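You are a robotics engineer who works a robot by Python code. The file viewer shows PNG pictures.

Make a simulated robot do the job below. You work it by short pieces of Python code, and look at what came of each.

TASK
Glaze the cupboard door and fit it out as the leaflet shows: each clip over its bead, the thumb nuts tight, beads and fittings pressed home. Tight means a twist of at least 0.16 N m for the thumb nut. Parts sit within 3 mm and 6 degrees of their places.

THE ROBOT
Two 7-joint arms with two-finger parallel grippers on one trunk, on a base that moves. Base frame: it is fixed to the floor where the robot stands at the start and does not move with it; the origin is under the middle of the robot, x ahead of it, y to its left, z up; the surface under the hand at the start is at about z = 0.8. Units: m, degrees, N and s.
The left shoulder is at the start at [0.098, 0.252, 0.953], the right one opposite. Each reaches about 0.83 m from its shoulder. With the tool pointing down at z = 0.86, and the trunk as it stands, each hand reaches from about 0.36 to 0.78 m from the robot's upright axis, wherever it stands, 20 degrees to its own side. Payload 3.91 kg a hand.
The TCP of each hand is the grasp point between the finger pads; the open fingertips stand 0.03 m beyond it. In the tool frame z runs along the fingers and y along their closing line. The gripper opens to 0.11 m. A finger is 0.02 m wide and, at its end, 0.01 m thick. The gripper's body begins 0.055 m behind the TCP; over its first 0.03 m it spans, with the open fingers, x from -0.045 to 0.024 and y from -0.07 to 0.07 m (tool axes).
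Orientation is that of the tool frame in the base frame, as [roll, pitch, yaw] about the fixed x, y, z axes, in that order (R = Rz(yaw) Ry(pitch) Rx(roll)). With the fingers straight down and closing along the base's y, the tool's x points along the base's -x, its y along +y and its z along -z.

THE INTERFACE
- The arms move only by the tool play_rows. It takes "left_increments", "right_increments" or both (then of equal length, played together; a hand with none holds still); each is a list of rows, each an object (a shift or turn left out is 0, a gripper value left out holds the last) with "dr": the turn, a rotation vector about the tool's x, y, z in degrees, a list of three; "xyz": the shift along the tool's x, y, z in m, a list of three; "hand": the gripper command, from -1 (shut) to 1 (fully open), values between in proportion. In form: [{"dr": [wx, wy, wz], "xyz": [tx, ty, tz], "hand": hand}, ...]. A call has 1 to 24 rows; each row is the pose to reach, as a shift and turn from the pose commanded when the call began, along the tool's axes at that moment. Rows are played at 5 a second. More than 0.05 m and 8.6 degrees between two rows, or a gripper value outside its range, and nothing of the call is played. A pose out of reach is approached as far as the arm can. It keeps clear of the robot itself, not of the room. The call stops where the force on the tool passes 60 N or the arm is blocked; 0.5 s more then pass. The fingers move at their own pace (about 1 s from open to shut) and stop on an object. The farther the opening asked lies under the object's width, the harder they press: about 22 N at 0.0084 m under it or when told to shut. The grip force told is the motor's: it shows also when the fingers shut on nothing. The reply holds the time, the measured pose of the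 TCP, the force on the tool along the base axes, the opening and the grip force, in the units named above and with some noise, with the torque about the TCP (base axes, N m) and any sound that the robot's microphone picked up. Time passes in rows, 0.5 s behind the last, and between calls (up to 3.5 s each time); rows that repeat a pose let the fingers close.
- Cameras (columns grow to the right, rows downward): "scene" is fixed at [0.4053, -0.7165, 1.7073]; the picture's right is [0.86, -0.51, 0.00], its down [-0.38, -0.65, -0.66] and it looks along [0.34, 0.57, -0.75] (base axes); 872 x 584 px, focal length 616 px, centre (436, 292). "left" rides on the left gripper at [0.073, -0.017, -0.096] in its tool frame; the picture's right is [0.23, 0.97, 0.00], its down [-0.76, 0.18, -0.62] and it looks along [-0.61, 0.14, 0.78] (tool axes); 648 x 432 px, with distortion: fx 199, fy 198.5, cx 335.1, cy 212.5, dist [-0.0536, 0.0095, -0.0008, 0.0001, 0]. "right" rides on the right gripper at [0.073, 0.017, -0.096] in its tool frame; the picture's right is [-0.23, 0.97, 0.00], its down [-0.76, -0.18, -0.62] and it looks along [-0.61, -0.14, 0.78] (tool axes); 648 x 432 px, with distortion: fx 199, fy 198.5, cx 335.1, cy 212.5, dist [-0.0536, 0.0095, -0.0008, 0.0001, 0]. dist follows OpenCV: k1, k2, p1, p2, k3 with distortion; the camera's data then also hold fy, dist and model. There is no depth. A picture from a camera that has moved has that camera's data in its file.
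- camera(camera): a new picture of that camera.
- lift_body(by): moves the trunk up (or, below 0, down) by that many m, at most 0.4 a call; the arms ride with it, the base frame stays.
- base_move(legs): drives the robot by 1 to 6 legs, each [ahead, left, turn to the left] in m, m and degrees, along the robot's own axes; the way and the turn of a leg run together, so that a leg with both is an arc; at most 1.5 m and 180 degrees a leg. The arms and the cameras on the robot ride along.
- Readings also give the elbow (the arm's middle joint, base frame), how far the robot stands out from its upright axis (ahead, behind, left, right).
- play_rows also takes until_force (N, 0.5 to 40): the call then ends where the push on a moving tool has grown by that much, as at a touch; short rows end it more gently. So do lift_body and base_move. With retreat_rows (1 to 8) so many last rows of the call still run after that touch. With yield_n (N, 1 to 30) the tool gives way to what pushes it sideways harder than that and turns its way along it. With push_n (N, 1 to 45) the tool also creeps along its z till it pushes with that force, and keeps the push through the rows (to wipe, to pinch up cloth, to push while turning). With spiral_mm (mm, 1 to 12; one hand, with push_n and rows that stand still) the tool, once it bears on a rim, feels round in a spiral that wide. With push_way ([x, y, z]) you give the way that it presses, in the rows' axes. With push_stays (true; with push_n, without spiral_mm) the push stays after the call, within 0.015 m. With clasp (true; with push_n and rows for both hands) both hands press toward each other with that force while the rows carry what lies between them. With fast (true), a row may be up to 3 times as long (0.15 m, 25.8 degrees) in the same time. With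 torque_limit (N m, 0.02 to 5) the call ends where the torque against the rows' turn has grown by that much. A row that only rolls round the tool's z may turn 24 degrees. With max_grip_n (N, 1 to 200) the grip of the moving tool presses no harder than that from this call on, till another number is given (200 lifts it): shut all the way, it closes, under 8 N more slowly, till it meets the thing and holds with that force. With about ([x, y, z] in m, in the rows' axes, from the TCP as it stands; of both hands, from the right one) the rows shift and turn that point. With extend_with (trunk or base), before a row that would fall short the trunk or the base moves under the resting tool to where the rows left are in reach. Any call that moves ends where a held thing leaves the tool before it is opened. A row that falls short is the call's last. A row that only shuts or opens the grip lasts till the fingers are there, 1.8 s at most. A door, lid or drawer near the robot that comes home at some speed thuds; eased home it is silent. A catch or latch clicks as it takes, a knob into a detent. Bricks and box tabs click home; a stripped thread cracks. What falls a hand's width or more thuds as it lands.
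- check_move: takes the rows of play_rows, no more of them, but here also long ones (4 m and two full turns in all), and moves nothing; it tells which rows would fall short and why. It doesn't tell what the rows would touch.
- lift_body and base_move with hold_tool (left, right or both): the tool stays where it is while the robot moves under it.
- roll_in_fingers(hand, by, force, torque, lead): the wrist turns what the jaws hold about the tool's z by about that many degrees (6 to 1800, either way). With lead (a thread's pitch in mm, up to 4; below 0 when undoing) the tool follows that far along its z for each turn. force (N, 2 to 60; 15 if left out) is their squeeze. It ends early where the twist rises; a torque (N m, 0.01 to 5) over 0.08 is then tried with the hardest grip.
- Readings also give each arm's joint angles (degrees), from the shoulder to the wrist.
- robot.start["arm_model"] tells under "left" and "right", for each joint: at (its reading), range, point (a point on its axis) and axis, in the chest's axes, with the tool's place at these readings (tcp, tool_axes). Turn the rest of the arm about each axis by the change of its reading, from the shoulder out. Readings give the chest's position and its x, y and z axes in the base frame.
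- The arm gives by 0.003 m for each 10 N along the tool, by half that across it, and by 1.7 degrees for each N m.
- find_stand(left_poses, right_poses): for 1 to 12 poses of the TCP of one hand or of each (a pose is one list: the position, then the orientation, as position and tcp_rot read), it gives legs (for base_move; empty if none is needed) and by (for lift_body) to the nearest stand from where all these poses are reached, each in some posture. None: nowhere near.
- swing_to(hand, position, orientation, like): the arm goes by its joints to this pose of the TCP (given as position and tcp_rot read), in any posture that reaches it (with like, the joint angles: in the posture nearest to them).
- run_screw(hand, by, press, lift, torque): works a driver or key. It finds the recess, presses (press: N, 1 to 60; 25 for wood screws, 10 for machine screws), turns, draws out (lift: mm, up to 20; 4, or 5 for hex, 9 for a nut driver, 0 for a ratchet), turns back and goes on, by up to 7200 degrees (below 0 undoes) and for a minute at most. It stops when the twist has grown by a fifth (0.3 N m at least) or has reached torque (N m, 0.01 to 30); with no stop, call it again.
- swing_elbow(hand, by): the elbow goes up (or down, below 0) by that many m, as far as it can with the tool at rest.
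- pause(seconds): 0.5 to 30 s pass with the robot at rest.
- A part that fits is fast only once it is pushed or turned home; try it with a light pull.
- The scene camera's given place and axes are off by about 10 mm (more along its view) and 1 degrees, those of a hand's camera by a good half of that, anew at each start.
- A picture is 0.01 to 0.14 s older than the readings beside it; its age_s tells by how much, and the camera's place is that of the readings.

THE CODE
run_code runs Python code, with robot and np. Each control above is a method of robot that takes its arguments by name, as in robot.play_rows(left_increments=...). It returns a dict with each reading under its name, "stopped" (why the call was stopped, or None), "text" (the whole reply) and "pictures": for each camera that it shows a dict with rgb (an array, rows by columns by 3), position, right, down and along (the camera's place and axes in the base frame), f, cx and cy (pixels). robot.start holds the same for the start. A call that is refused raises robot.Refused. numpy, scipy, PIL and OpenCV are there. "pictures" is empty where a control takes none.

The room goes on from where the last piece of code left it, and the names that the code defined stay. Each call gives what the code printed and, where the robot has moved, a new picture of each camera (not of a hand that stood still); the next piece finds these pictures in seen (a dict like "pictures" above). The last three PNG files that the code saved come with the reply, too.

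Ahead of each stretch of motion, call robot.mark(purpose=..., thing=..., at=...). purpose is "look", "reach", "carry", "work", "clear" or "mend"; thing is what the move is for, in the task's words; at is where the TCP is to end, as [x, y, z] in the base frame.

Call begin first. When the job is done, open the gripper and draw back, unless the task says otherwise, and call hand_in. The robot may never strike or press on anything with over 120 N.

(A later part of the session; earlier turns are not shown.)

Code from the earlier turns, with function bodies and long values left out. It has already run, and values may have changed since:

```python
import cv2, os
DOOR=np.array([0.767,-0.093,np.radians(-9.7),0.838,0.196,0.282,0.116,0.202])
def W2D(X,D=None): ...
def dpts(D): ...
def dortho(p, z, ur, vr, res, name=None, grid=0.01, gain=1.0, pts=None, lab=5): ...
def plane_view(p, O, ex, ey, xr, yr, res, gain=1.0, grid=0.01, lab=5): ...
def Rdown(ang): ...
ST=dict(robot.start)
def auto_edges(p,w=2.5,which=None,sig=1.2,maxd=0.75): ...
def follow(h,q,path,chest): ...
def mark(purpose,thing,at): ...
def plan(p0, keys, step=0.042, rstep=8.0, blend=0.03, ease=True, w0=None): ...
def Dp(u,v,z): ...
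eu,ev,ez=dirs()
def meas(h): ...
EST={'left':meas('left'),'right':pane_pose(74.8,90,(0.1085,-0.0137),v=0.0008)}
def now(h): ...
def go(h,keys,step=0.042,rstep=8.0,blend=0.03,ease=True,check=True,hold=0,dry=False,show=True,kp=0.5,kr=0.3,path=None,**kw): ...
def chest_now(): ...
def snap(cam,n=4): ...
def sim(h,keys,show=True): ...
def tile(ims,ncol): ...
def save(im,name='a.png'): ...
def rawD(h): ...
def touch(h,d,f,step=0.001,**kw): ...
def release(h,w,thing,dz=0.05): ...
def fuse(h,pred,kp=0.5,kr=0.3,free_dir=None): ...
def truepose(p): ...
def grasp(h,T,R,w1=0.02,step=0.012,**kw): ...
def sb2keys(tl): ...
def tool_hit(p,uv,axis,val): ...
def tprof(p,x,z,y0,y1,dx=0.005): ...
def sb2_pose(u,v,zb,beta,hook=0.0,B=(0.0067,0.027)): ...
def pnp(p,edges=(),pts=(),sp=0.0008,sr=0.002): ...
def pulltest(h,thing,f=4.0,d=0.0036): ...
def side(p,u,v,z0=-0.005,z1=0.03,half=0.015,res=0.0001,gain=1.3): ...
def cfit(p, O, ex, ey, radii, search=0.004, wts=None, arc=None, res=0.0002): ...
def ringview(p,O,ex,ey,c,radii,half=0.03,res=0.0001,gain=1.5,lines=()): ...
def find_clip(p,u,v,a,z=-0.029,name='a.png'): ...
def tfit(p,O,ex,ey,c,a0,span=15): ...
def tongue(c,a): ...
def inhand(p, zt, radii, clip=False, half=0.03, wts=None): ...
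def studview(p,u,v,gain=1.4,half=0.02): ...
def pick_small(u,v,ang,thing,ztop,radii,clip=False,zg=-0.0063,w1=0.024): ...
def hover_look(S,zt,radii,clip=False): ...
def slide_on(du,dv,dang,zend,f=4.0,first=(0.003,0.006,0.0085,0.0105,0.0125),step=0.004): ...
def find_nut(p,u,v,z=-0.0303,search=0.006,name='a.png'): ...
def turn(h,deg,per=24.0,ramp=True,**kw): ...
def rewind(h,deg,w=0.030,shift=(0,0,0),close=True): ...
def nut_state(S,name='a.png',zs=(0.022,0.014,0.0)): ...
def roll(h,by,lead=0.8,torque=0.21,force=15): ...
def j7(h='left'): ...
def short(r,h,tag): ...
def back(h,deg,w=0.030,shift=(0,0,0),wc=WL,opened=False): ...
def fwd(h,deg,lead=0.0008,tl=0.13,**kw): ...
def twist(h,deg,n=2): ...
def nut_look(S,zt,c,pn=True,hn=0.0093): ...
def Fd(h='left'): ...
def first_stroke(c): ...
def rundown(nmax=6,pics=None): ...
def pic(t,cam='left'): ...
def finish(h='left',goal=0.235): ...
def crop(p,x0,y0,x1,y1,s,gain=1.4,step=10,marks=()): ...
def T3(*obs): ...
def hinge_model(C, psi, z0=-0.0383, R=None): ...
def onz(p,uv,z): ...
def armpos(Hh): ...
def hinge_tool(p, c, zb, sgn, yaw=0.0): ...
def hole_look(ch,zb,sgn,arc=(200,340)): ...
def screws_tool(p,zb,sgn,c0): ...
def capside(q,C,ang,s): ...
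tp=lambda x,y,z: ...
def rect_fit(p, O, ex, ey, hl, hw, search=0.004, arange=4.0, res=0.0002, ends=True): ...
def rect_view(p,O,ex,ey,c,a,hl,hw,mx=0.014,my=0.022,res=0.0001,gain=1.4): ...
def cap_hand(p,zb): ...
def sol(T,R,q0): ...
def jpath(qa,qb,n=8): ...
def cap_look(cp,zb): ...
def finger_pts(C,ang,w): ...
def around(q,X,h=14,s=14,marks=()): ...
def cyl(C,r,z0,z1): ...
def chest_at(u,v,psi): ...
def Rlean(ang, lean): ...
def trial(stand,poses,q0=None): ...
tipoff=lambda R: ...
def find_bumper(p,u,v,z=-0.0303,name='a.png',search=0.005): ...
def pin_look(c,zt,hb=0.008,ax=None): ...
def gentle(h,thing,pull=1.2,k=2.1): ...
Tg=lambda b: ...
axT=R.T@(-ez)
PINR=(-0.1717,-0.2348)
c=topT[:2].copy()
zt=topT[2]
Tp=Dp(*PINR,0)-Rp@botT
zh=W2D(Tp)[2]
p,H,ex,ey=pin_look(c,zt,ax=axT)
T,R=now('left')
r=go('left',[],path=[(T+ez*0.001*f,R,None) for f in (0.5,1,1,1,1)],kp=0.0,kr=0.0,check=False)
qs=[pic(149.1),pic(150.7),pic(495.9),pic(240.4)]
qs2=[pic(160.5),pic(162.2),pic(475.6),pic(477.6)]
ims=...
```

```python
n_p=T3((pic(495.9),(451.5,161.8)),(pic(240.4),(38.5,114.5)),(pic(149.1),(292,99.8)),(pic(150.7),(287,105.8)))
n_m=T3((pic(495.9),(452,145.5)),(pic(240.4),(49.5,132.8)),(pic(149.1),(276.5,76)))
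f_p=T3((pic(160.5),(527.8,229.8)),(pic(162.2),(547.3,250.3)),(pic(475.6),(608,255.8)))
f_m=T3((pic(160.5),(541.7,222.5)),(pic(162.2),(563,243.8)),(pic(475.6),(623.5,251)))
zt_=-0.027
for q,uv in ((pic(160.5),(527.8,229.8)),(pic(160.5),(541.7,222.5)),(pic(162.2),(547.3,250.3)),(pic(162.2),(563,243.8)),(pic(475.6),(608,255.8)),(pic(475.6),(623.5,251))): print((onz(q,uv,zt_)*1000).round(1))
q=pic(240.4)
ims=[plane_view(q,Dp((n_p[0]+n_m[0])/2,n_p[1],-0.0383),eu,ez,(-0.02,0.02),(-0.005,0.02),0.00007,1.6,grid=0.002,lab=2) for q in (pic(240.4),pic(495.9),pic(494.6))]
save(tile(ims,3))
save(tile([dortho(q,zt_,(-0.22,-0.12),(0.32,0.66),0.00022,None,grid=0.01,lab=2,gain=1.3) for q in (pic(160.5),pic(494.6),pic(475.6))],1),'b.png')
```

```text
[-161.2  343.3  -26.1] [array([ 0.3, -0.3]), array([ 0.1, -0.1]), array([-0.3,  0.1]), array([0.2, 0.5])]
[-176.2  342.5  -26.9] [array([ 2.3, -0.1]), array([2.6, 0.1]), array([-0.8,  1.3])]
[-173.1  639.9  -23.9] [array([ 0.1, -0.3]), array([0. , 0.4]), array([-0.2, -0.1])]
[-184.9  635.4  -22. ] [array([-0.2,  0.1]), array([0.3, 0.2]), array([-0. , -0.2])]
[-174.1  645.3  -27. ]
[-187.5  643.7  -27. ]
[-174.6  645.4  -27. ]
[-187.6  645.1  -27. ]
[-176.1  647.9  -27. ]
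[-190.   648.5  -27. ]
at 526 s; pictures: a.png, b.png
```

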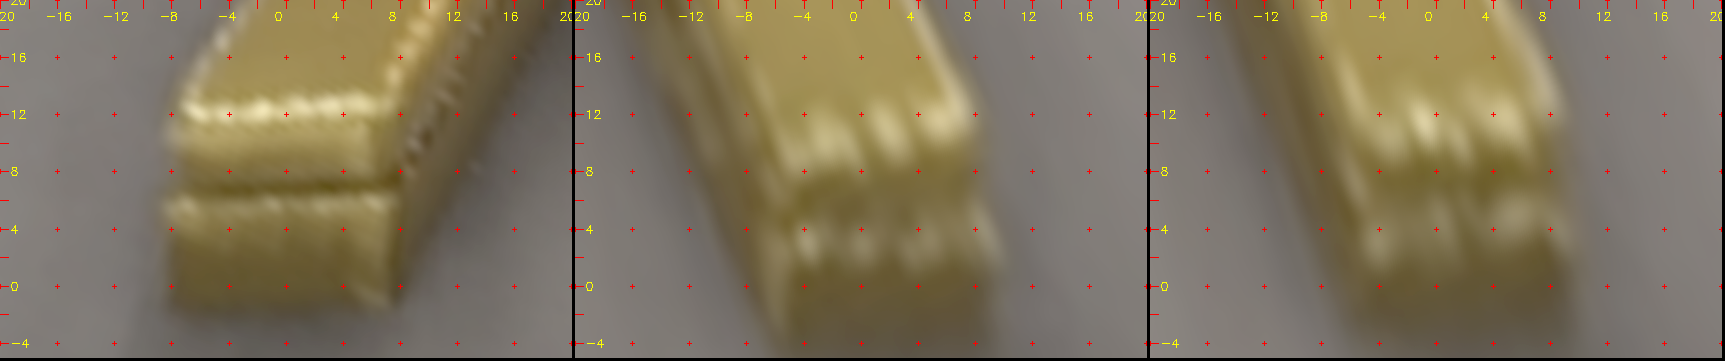

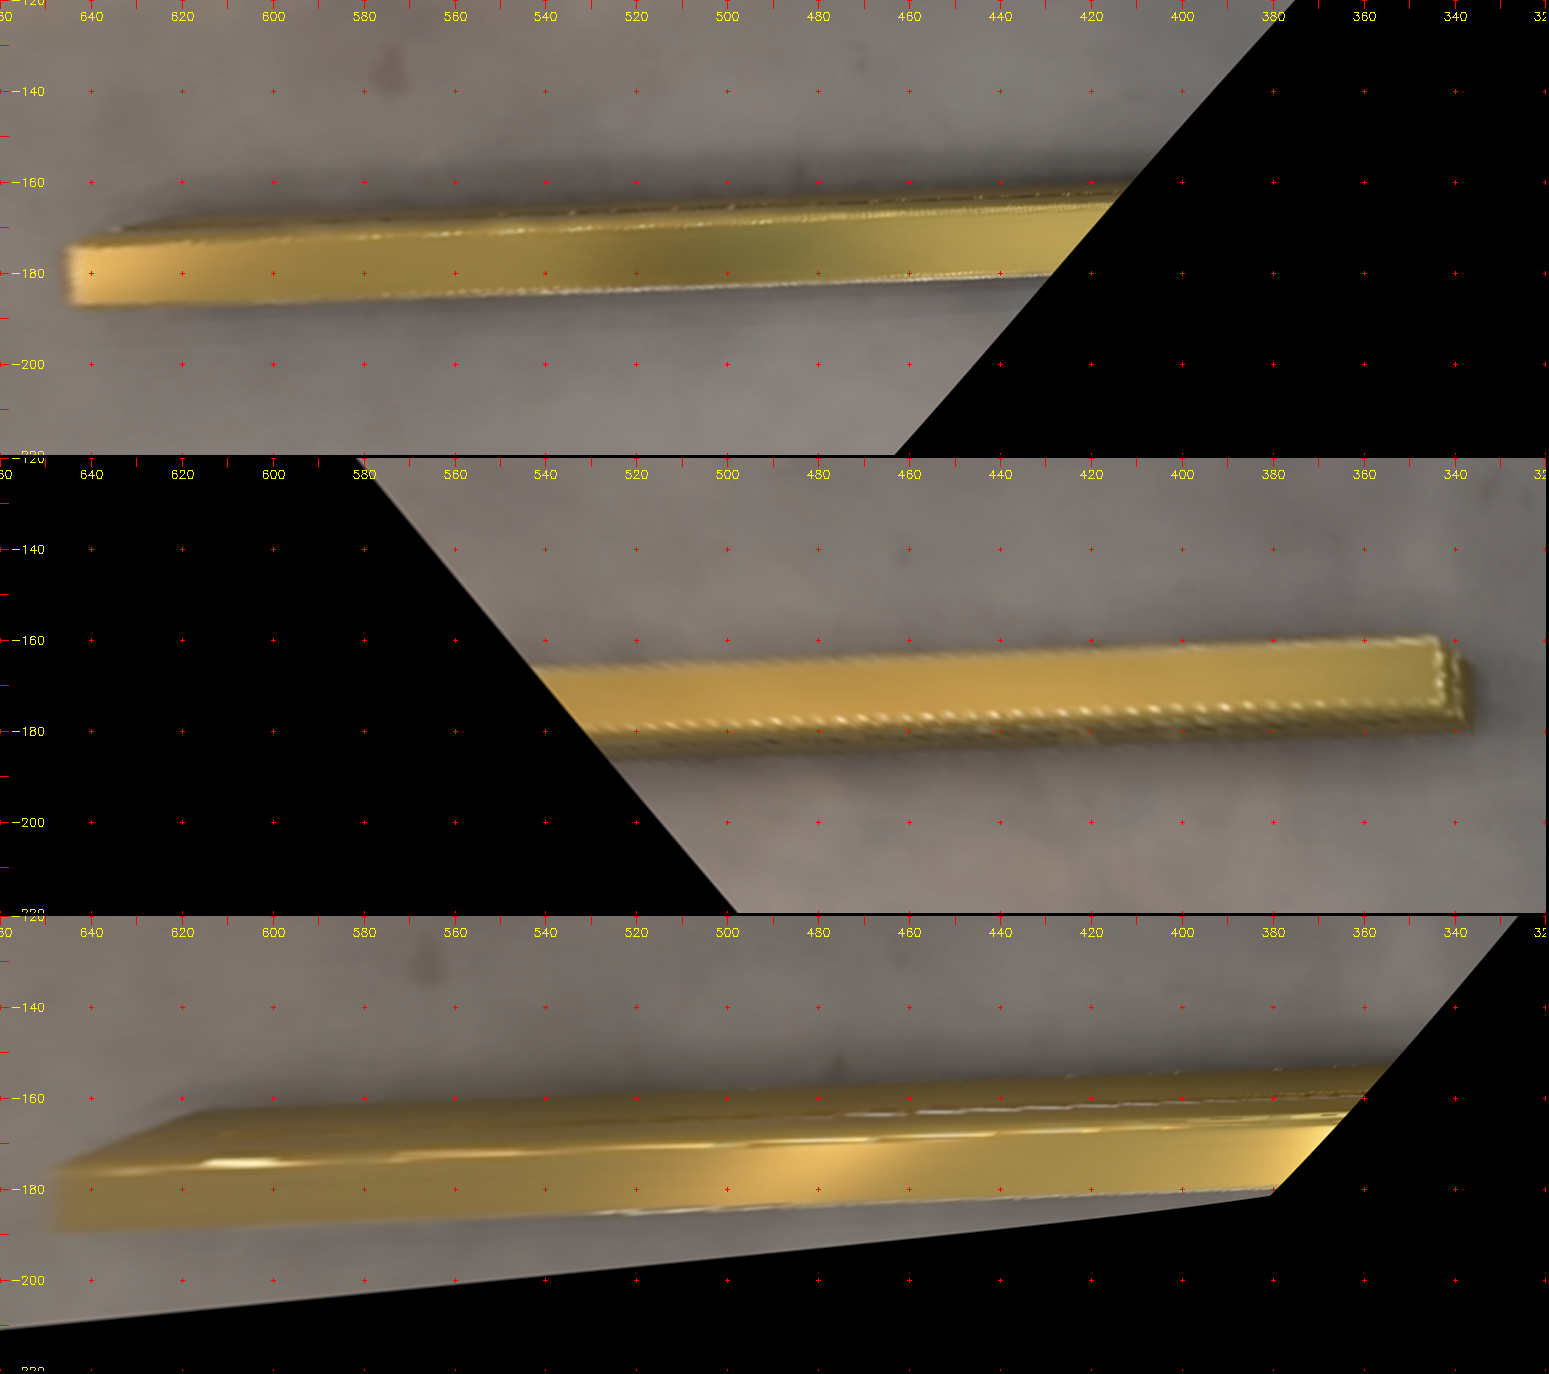

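```python
release('left',0.024,'bumper')
SC=np.array([-0.1737,0.4922]); Rg=Rdown(272.1)
T0,R0=now('left'); mark('reach','strip',Dp(*SC,-0.0058))
keys=[(T0+ez*0.036,R0,0.024),(Dp(-0.11,-0.17,0.082),Rlean(170,5),0.026),(Dp(-0.01,-0.01,0.082),Rdown(195),0.03),(Dp(0.015,0.19,0.08),Rdown(222),0.032),(Dp(-0.05,0.39,0.072),Rdown(250),0.034),(Dp(*SC,0.05),Rg,0.034),(Dp(*SC,0.027),Rg,0.034)]
Q,E,W=sim('left',keys); print(np.degrees(Q).min(0).round(),np.degrees(Q).max(0).round())
path=plan(now('left'),keys,blend=0.03,w0=0.024)+[(Dp(*SC,z),Rg,0.034) for z in (0.022,0.02)]
r=go('left',[],path=path)
p=snap('left'); Ls1=p
a=np.radians(272.1); xx=eu*np.cos(a)+ev*np.sin(a); yy=eu*np.sin(a)-ev*np.cos(a)
save(plane_view(p,Dp(*SC,-0.0255),xx,-yy,(-0.11,0.11),(-0.025,0.025),0.000125,1.4,grid=0.005,lab=2))
```

```text
time: 526.5; mean force: [-0.04, -0.04, -1.72]; opening: 0.0238; gripper_force: 0.1; joint angles: [-39.7, 141.8, 67.5, 117.3, 90.7, -76.8, 111.9]; left roll: [280.0, -60.0] | F [ 0.7 -0.7  0.1] M [-0.02  0.03 -0.01] | D [-175.6 -233.4   34.9] ang 159.6 z [ 0.125 -0.044 -0.991]
ik err [0. 0. 0. 0. 0. 0. 0. 0. 0. 0. 0. 0. 0. 0. 0. 0. 0. 0. 0. 0. 0. 0. 0.] end [-49.   4.  93. 116.  84. -97.  87.] elbow [-0.47  0.44  0.18]
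[ -52.    4.   38.  116.   84. -106.   87.] [  1. 141.  97. 127. 100. -78. 111.]
time: 532.5; opening: 0.0333; gripper_force: 0.1; joint angles: [-45.5, 4.1, 94.7, 115.7, 81.2, -100.2, 86.1]; left roll: [260.0, -90.0] | F [-0.4  0.1 -0.2] M [0.01 0.   0.01] | D [-173.   494.1   19.7] ang -87.8 z [ 0.002 -0.003 -1.   ]
   meas-pred mm [ 0.3  1.1 -0.3] deg [-0.18 -0.16  0.12] EST [-173.5  492.8   19.8]
at 533 s; pictures: scene, left, a.png
```

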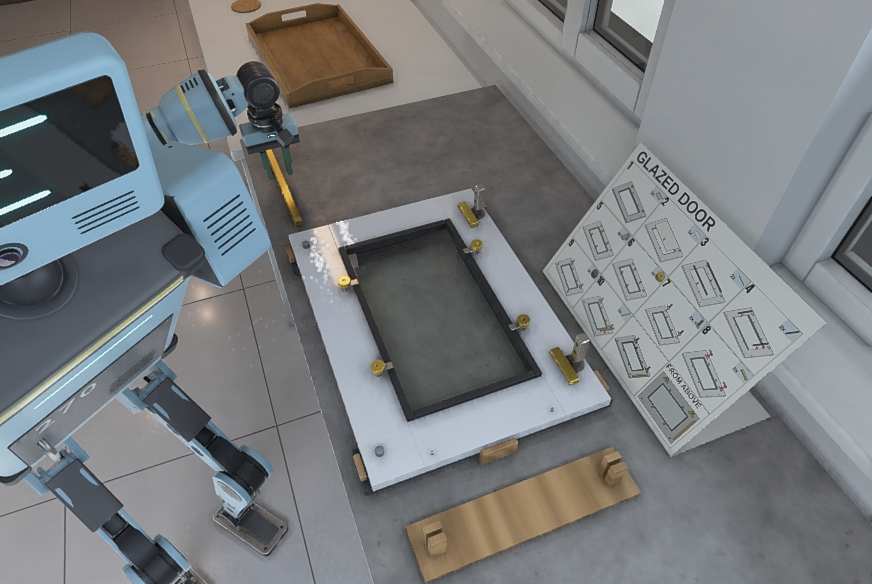

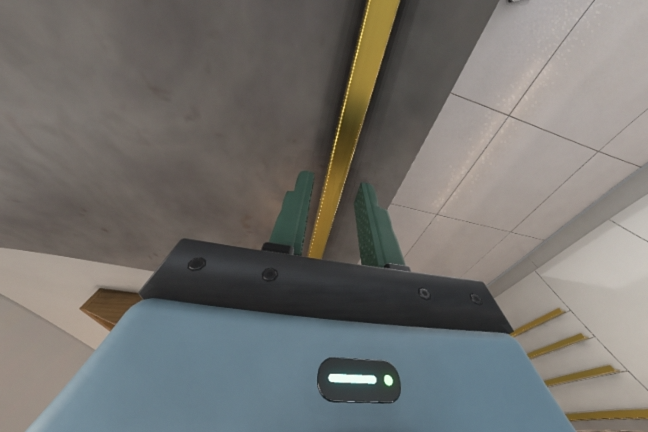

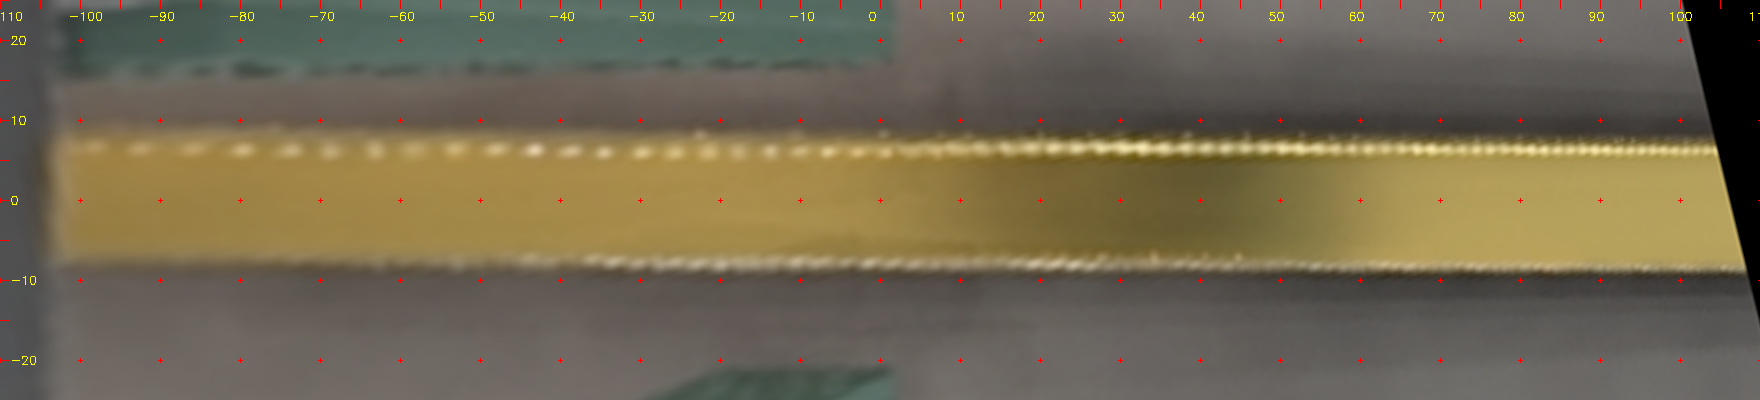

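```python
r=grasp('left',Dp(*SC,-0.0058)+yy*0.0005,Rdown(271.9),w1=0.026,step=0.010)
p=snap('left'); Ls2=p; ps=snap('scene'); Ps2=ps
zm=(W2D(now('left')[0])[2]+W2D(meas('left')[0])[2])/2; zb=zm+0.0383; print(zb,rawD('left'))
T,R=p['tcp']
save(plane_view(p,T+R[:,2]*(zb-0.0125),R[:,0],-R[:,1],(-0.09,0.1),(-0.025,0.025),0.00011,1.4,grid=0.005,lab=2))
def tex(q,ur,vr,res=0.0004):
    im=dortho(q,-0.0383,ur,vr,res,None,grid=0).astype(np.float32).mean(-1); m=im>5
    lo=cv2.GaussianBlur(im*m,(0,0),14)/(cv2.GaussianBlur(m.astype(np.float32),(0,0),14)+1e-3); return np.where(m,cv2.GaussianBlur(im,(0,0),1.5)/(lo+1)-1,0)
ims=[np.clip(128+tex(q,(-0.155,-0.06),(0.32,0.56))*2200,0,255).astype(np.uint8) for q in (pic(149.1),pic(150.7),Ls1,Ls2,pic(160.5),pic(162.2))]
save(tile([np.dstack([i]*3) for i in ims],2),'b.png')
```

```text
time: 534.1; opening: 0.0159; gripper_force: 22.3; joint angles: [-43.6, 3.5, 91.3, 115.4, 77.9, -98.1, 85.1]; left roll: [260.0, -90.0] | F [-0.3 -0.5  0. ] M [ 0.04  0.01 -0.01] | D [-175.7  493.1   -6.1] ang -88.2 z [-0.003 -0.002 -1.   ]
   meas-pred mm [-1.   0.1 -0.7] deg [-0.03  0.19 -0.05] EST [-174.7  492.2   -6.2]
0.03195947800209237 (array([-174.6,  491.4,   -7. ]), array([-175.7,  493.1,   -6.1]))
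at 534 s; pictures: scene, left, a.png, b.png
```

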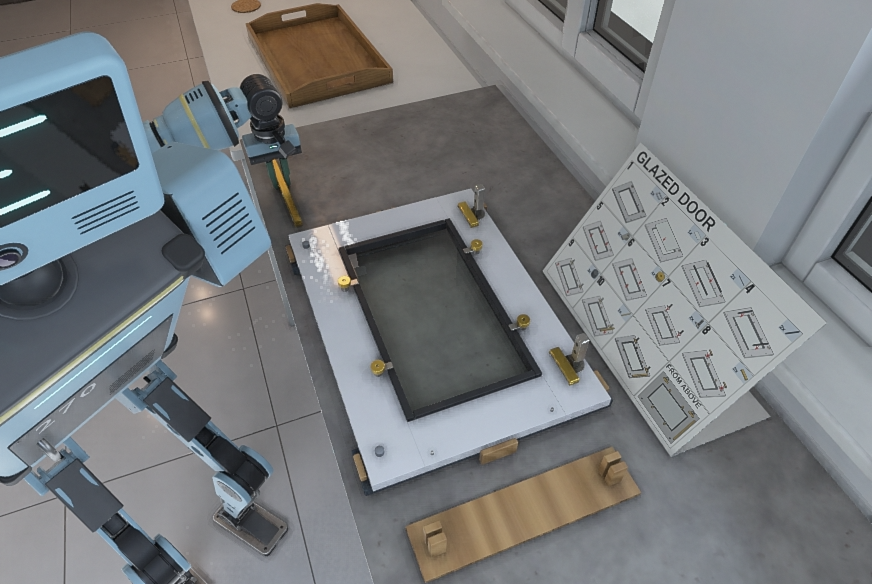

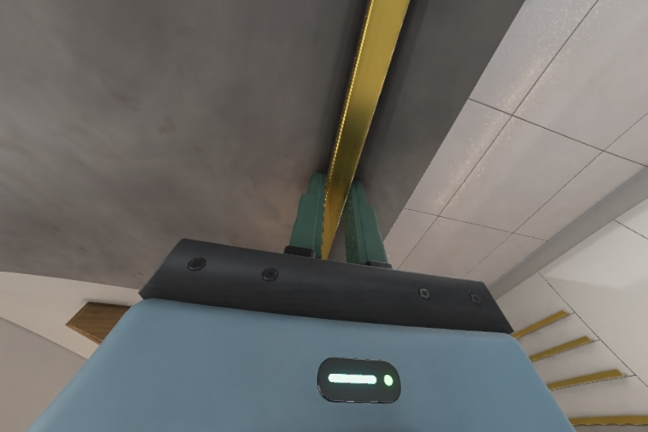

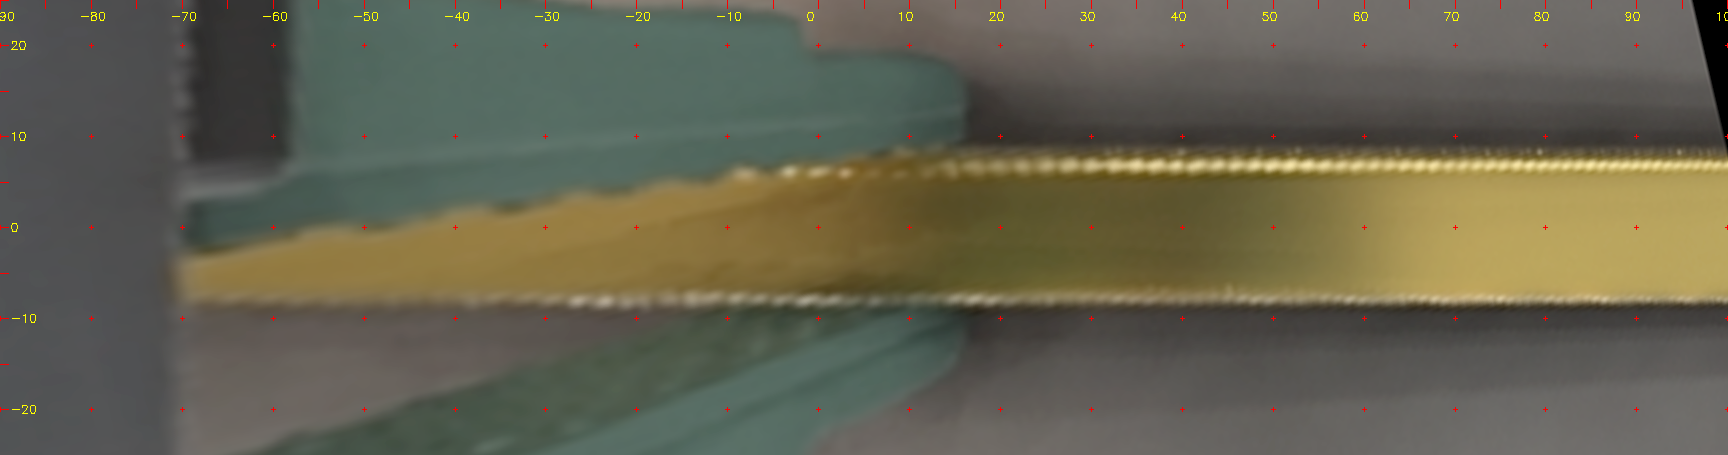

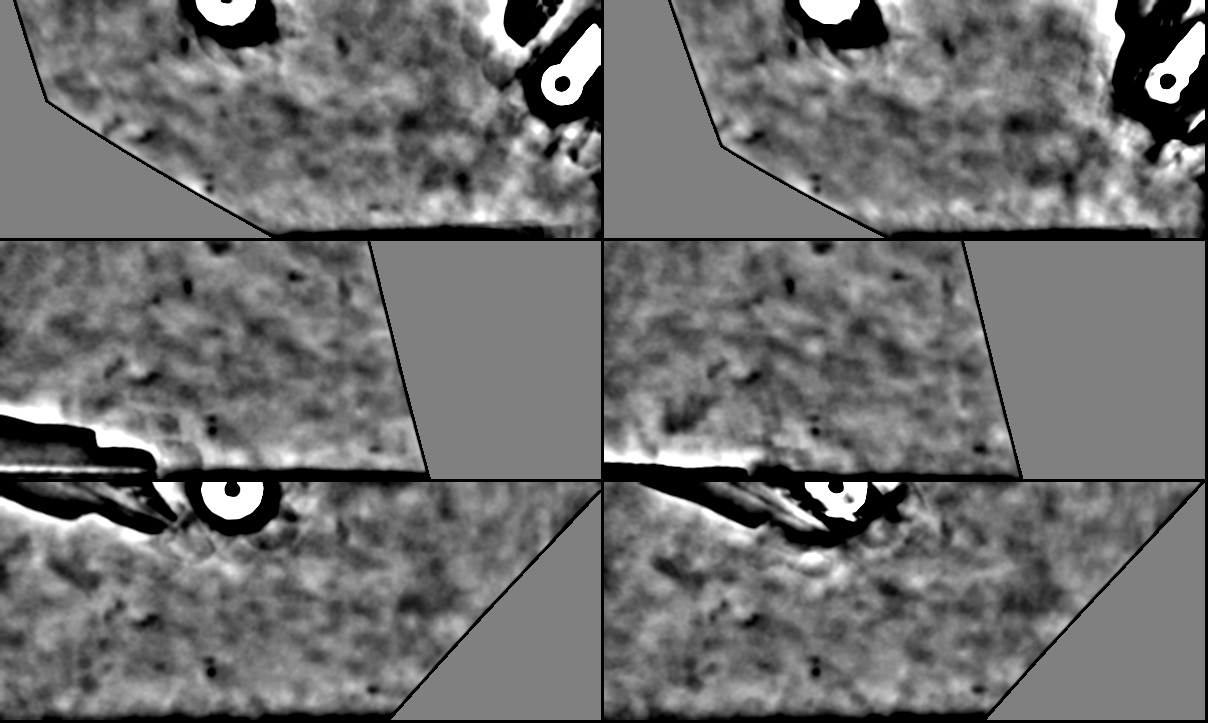

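```python
import inspect
s=snap('scene'); l=snap('left')
save(s['rgb'],'s.png'); save(cv2.resize(l['rgb'],None,fx=2,fy=2,interpolation=cv2.INTER_CUBIC),'l.png')
print(rawD('left'))
```

```text
(array([-174.6,  491.4,   -7. ]), array([-175.7,  493.1,   -6.1]))
at 534 s; pictures: s.png, l.png
```

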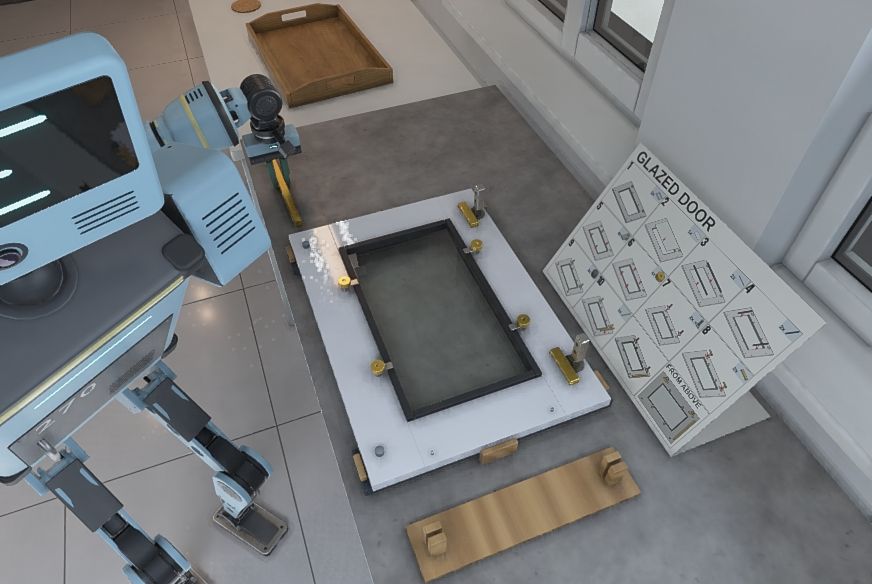

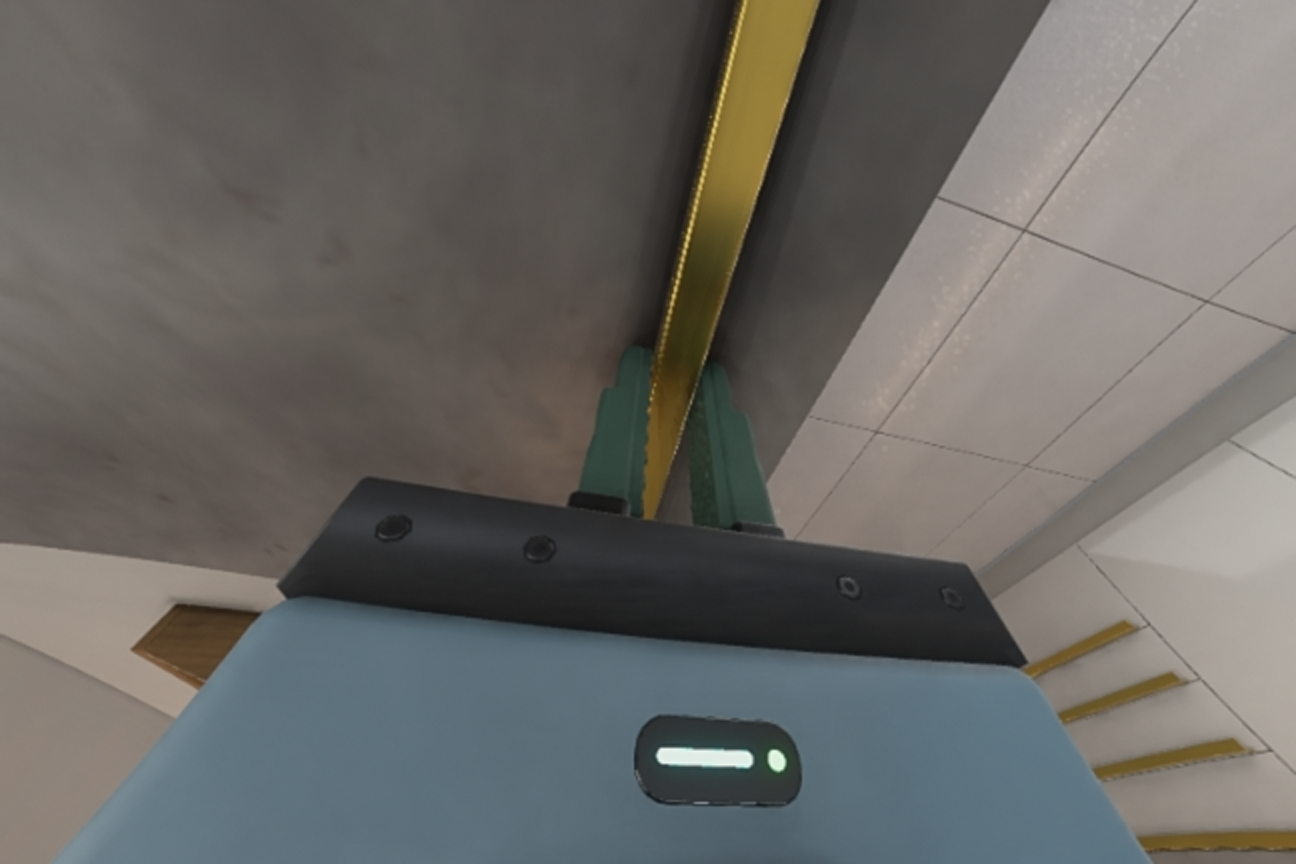

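```python
T0,R0=now('left'); d0=W2D(T0); print(d0)
zh=zb+0.0115
keys=[(Dp(d0[0]+0.004,d0[1]-0.003,0.045),R0),
      (Dp(-0.10,0.44,0.078),Rdown(266)),
      (Dp(-0.03,0.32,0.08),Rdown(250)),
      (Dp(-0.005,0.17,0.08),Rdown(230)),
      (Dp(-0.003,-0.05,0.08),Rdown(200)),
      (Dp(-0.008,-0.20,0.078),Rdown(183)),
      (Dp(-0.002,-0.2625,0.068),Rdown(180)),
      (Dp(0,-0.2645,zh+0.006),Rdown(180))]
path=plan(now('left'),keys,step=0.04,blend=0.03)
path+= [(Dp(0,-0.2645,zh+0.003),Rdown(180),None),(Dp(0,-0.2645,zh+0.001),Rdown(180),None),(Dp(0,-0.2645,zh),Rdown(180),None)]
print(len(path))
for T,R,_ in path:
    a=W2D(T+R[:,0]*0.15+R[:,2]*zb); b=W2D(T-R[:,0]*0.15+R[:,2]*zb)
    print((W2D(T)*1000).round(0),(a*1000).round(0),(b*1000).round(0))
q=np.radians(ST['left_joint angles']); Q,E,W=follow('left',q,[p[:2] for p in path],chest_now())
print((E*1000).round(0)); 
for q_,w in zip(Q,W): print(np.degrees(q_).round(0),W2D(w[3]).round(2))
go('left',[],path=path,dry=True);
```

```text
[-0.17471736  0.49222612 -0.00616035]
27
[-173.  491.   17.] [-168.  341.  -15.] [-178.  641.  -15.]
[-160.  482.   46.] [-157.  332.   14.] [-163.  632.   14.]
[-133.  463.   62.] [-136.  313.   31.] [-130.  613.   31.]
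[-105.  441.   74.] [-115.  291.   42.] [-96. 590.  42.]
[-83. 411.  78.] [-104.  262.   47.] [-62. 559.  47.]
[-64. 378.  79.] [-96. 231.  47.] [-32. 524.  47.]
[-44. 344.  80.] [-87. 201.  48.] [ -1. 488.  48.]
[-30. 309.  80.] [-84. 169.  48.] [ 25. 449.  48.]
[-22. 272.  80.] [-89. 137.  48.] [ 45. 406.  48.]
[-16. 234.  80.] [-94. 106.  48.] [ 63. 361.  48.]
[ -9. 195.  80.] [-99.  75.  48.] [ 80. 316.  48.]
[ -5. 157.  80.] [-105.   45.   48.] [ 94. 269.  48.]
[ -5. 119.  80.] [-114.   16.   48.] [105. 221.  48.]
[-4. 80. 80.] [-123.  -12.   48.] [114. 172.  48.]
[-4. 42. 80.] [-130.  -39.   48.] [123. 122.  48.]
[-3.  3. 80.] [-137.  -66.   48.] [130.  72.  48.]
[ -3. -36.  80.] [-142.  -92.   48.] [136.  21.  48.]
[ -4. -74.  80.] [-147. -119.   48.] [139. -30.  48.]
[  -5. -113.   79.] [-151. -146.   47.] [141. -79.  47.]
[  -6. -151.   79.] [-155. -173.   47.] [ 142. -129.   47.]
[  -7. -190.   78.] [-157. -201.   46.] [ 142. -179.   46.]
[  -5. -228.   74.] [-155. -232.   42.] [ 145. -223.   42.]
[  -2. -260.   62.] [-152. -260.   30.] [ 148. -260.   30.]
[   0. -264.   49.] [-150. -265.   18.] [ 150. -264.   18.]
[   0. -264.   46.] [-150. -265.   15.] [ 150. -264.   15.]
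[   0. -264.   44.] [-150. -265.   13.] [ 150. -264.   13.]
[   0. -264.   43.] [-150. -265.   12.] [ 150. -264.   12.]
[0. 0. 0. 0. 0. 0. 0. 0. 0. 0. 0. 0. 0. 0. 0. 0. 0. 0. 0. 0. 0. 0. 0. 0. 0. 0. 0.]
[-48.   4.  92. 116.  83. -97.  87.] [-0.47  0.43  0.18]
[-51.   7.  95. 117.  86. -99.  89.] [-0.46  0.44  0.19]
[ -52.   11.   97.  117.   89. -100.   92.] [-0.44  0.45  0.2 ]
[ -53.   17.   98.  118.   90. -101.   96.] [-0.41  0.46  0.21]
[ -53.   21.   99.  120.   91. -102.   98.] [-0.38  0.47  0.21]
[ -52.   26.   98.  122.   91. -102.  101.] [-0.35  0.47  0.2 ]
[ -51.   32.   98.  123.   91. -102.  103.] [-0.32  0.47  0.2 ]
[ -51.   37.   97.  124.   92. -103.  106.] [-0.29  0.46  0.2 ]
[ -50.   43.   96.  127.   92. -103.  108.] [-0.26  0.46  0.2 ]
[ -48.   48.   95.  128.   92. -103.  110.] [-0.22  0.45  0.2 ]
[ -46.   55.   93.  129.   92. -104.  112.] [-0.19  0.44  0.2 ]
[ -44.   61.   90.  129.   92. -104.  114.] [-0.16  0.42  0.2 ]
[ -41.   68.   86.  129.   92. -103.  115.] [-0.12  0.39  0.2 ]
[ -37.   74.   81.  128.   93. -102.  116.] [-0.09  0.37  0.2 ]
[ -32.   81.   75.  126.   93. -100.  116.] [-0.07  0.34  0.21]
[-27.  89.  67. 123.  94. -97. 115.] [-0.05  0.31  0.23]
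[-23.  97.  60. 120.  96. -92. 113.] [-0.03  0.27  0.25]
[-20. 105.  53. 116.  99. -87. 110.] [-0.02  0.23  0.28]
[-19. 114.  50. 111. 102. -81. 107.] [-0.01  0.19  0.31]
[-22. 122.  49. 105. 106. -77. 102.] [-0.01  0.15  0.33]
[-26. 128.  52.  99. 108. -76.  98.] [-0.02  0.11  0.33]
[-31. 134.  57.  91. 108. -77.  95.] [-0.02  0.07  0.33]
[-37. 138.  61.  84. 107. -78.  91.] [-0.02  0.04  0.31]
[-39. 139.  62.  83. 106. -77.  91.] [-0.02  0.04  0.3 ]
[-40. 139.  62.  83. 106. -77.  91.] [-0.02  0.04  0.3 ]
[-40. 139.  62.  83. 106. -77.  91.] [-0.02  0.04  0.3 ]
[-40. 139.  62.  83. 105. -77.  91.] [-0.02  0.04  0.3 ]
27 rows: every row is in reach
at 534 s; pictures: scene
```

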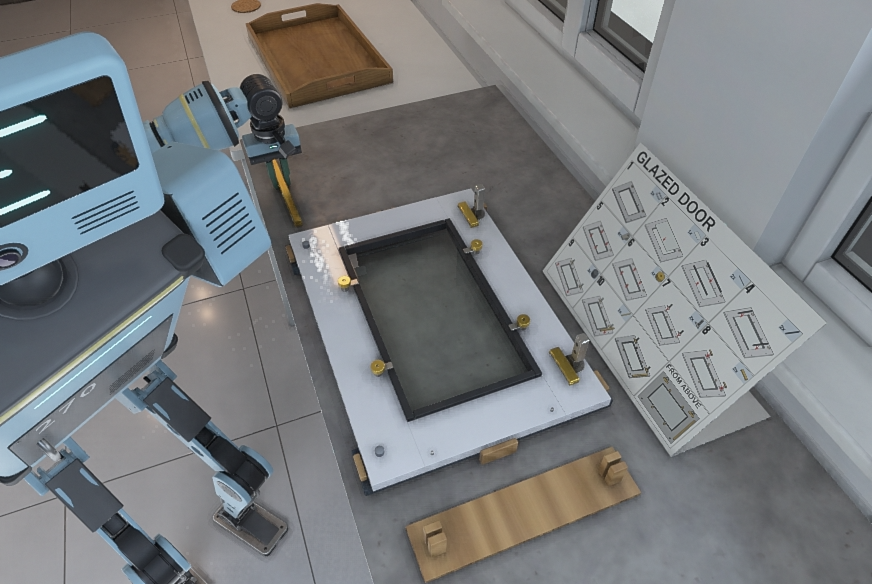

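```python
mark('carry','strip',Dp(0,-0.2645,zb))
r=go('left',[],path=path)
print(rawD('left'))
Lh=snap('left'); Ph=snap('scene')
save(cv2.resize(Lh['rgb'],None,fx=2,fy=2,interpolation=cv2.INTER_CUBIC),'l.png')
```

```text
time: 540.2; opening: 0.0159; gripper_force: 21.7; joint angles: [-49.9, 135.8, 78.9, 82.9, 96.4, -85.1, 93.3]; left roll: [260.0, -80.0] | F [-0.8 -0.1 -1.6] M [0.01 0.01 0.03] | D [   1.3 -263.6   43.5] ang -179.8 z [-0.002 -0.002 -1.   ]
   meas-pred mm [ 0.9  1.3 -0.1] deg [-0.11  0.11  0.24] EST [   0.5 -263.7   43.4]
(array([   0.5, -262.8,   43.1]), array([   1.3, -263.6,   43.5]))
at 540 s; pictures: scene, left, l.png
```

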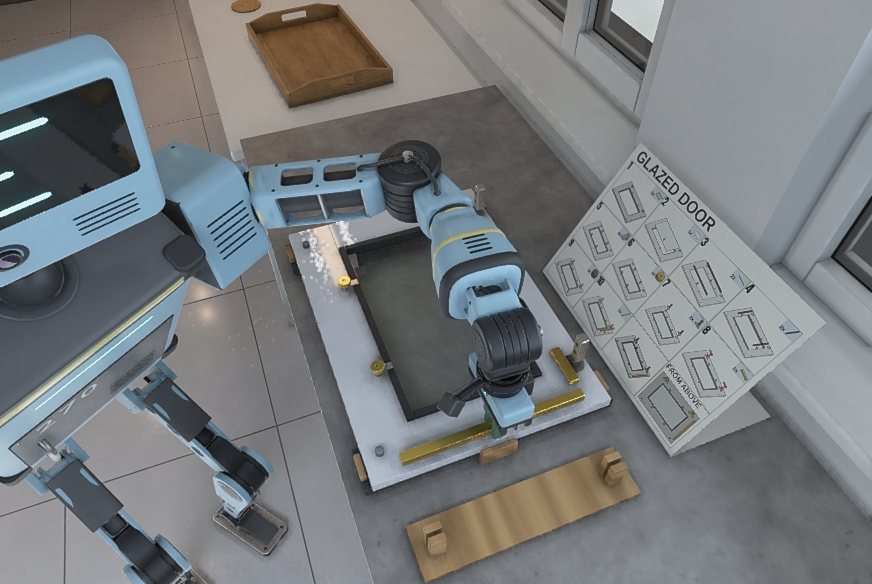

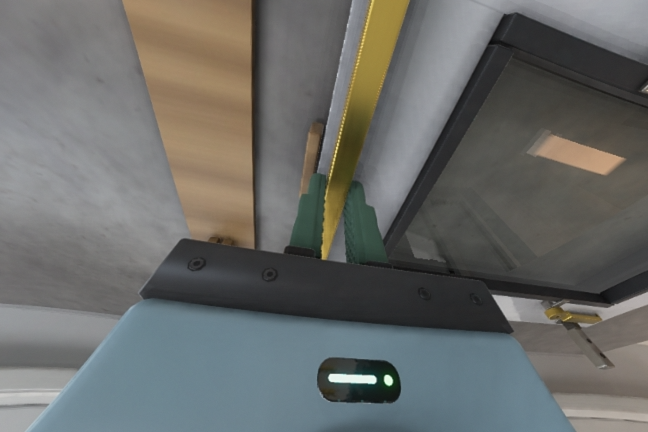

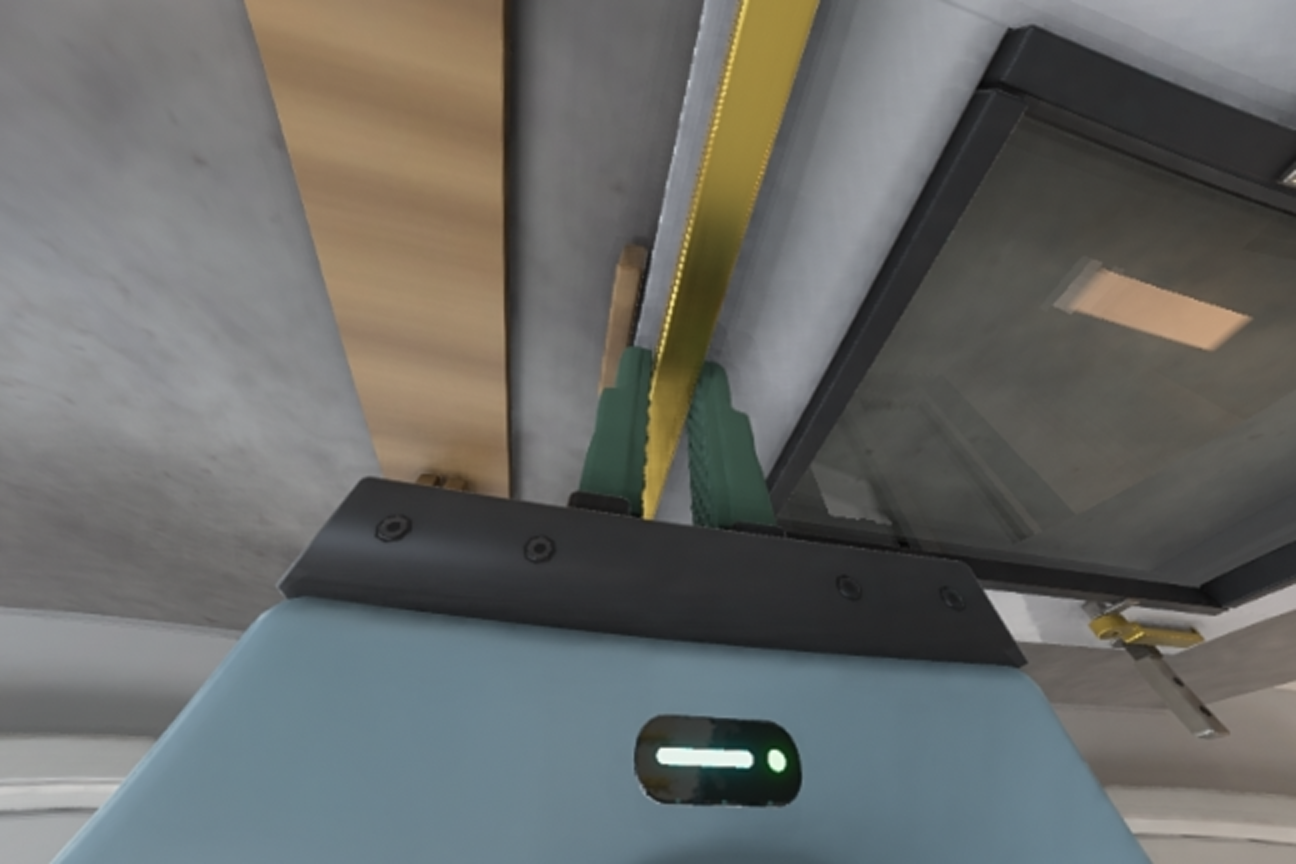

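```python
e=auto_edges(Lh,w=3.5,which=['AB','BC','CD','DA'])
Tt,Rt=pnp(Lh,e)
print(DOOR,{k:(W2D(v)*1000).round(1) for k,v in dpts(DOOR).items()})
def box(C,R,L=0.15,Wd=0.008,H=0.013):
    ex,ey,ezz=R[:,0],R[:,1],-R[:,2]
    out=[]
    for z in (0,H): out.append(np.array([C+ex*a*L+ey*b*Wd+ezz*z for a,b in [(1,1),(1,-1),(-1,-1),(-1,1),(1,1)]]))
    return out
Cb=Tt+Rt[:,2]*zb
pins=[Dp(-0.1,-0.2645,0),Dp(-0.1,-0.2645,0.006),Dp(0.1,-0.2645,0),Dp(0.1,-0.2645,0.006)]
a=crop(Ph,390,435,450,480,12,gain=1.1,marks=box(Cb,Rt)+pins); b=crop(Ph,535,378,595,423,12,gain=1.1,marks=box(Cb,Rt)+pins)
a0=crop(Ph,390,435,450,480,12,gain=1.1); b0=crop(Ph,535,378,595,423,12,gain=1.1)
save(np.vstack([np.hstack([a,b]),np.hstack([a0,b0])]),'a.png')
a=crop(Ps2,390,435,450,480,12,gain=1.1,marks=pins); b=crop(Ps2,535,378,595,423,12,gain=1.1,marks=pins)
save(np.hstack([a,b]),'b.png')
```

```text
left BC 7 off -0.7 
left CD 6 off -0.58 
pnp: TCP [   0.3 -263.8   43.1] was [   0.5 -263.7   43.4] rot [-0.04  0.04  0.01] rms 0.16
[ 0.76824833 -0.09928939 -0.1765861   0.83688271  0.1978058   0.27985241  0.1166145   0.20149429] {'A': array([-197.8, -279.9,    0. ]), 'B': array([-197.8,  279.9,    0. ]), 'C': array([197.8, 279.9,   0. ]), 'D': array([ 197.8, -279.9,    0. ]), 'iA': array([-116.6, -201.5,    0. ]), 'iB': array([-116.6,  201.5,    0. ]), 'iC': array([116.6, 201.5,   0. ]), 'iD': array([ 116.6, -201.5,    0. ])}
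at 540 s; pictures: a.png, b.png
```

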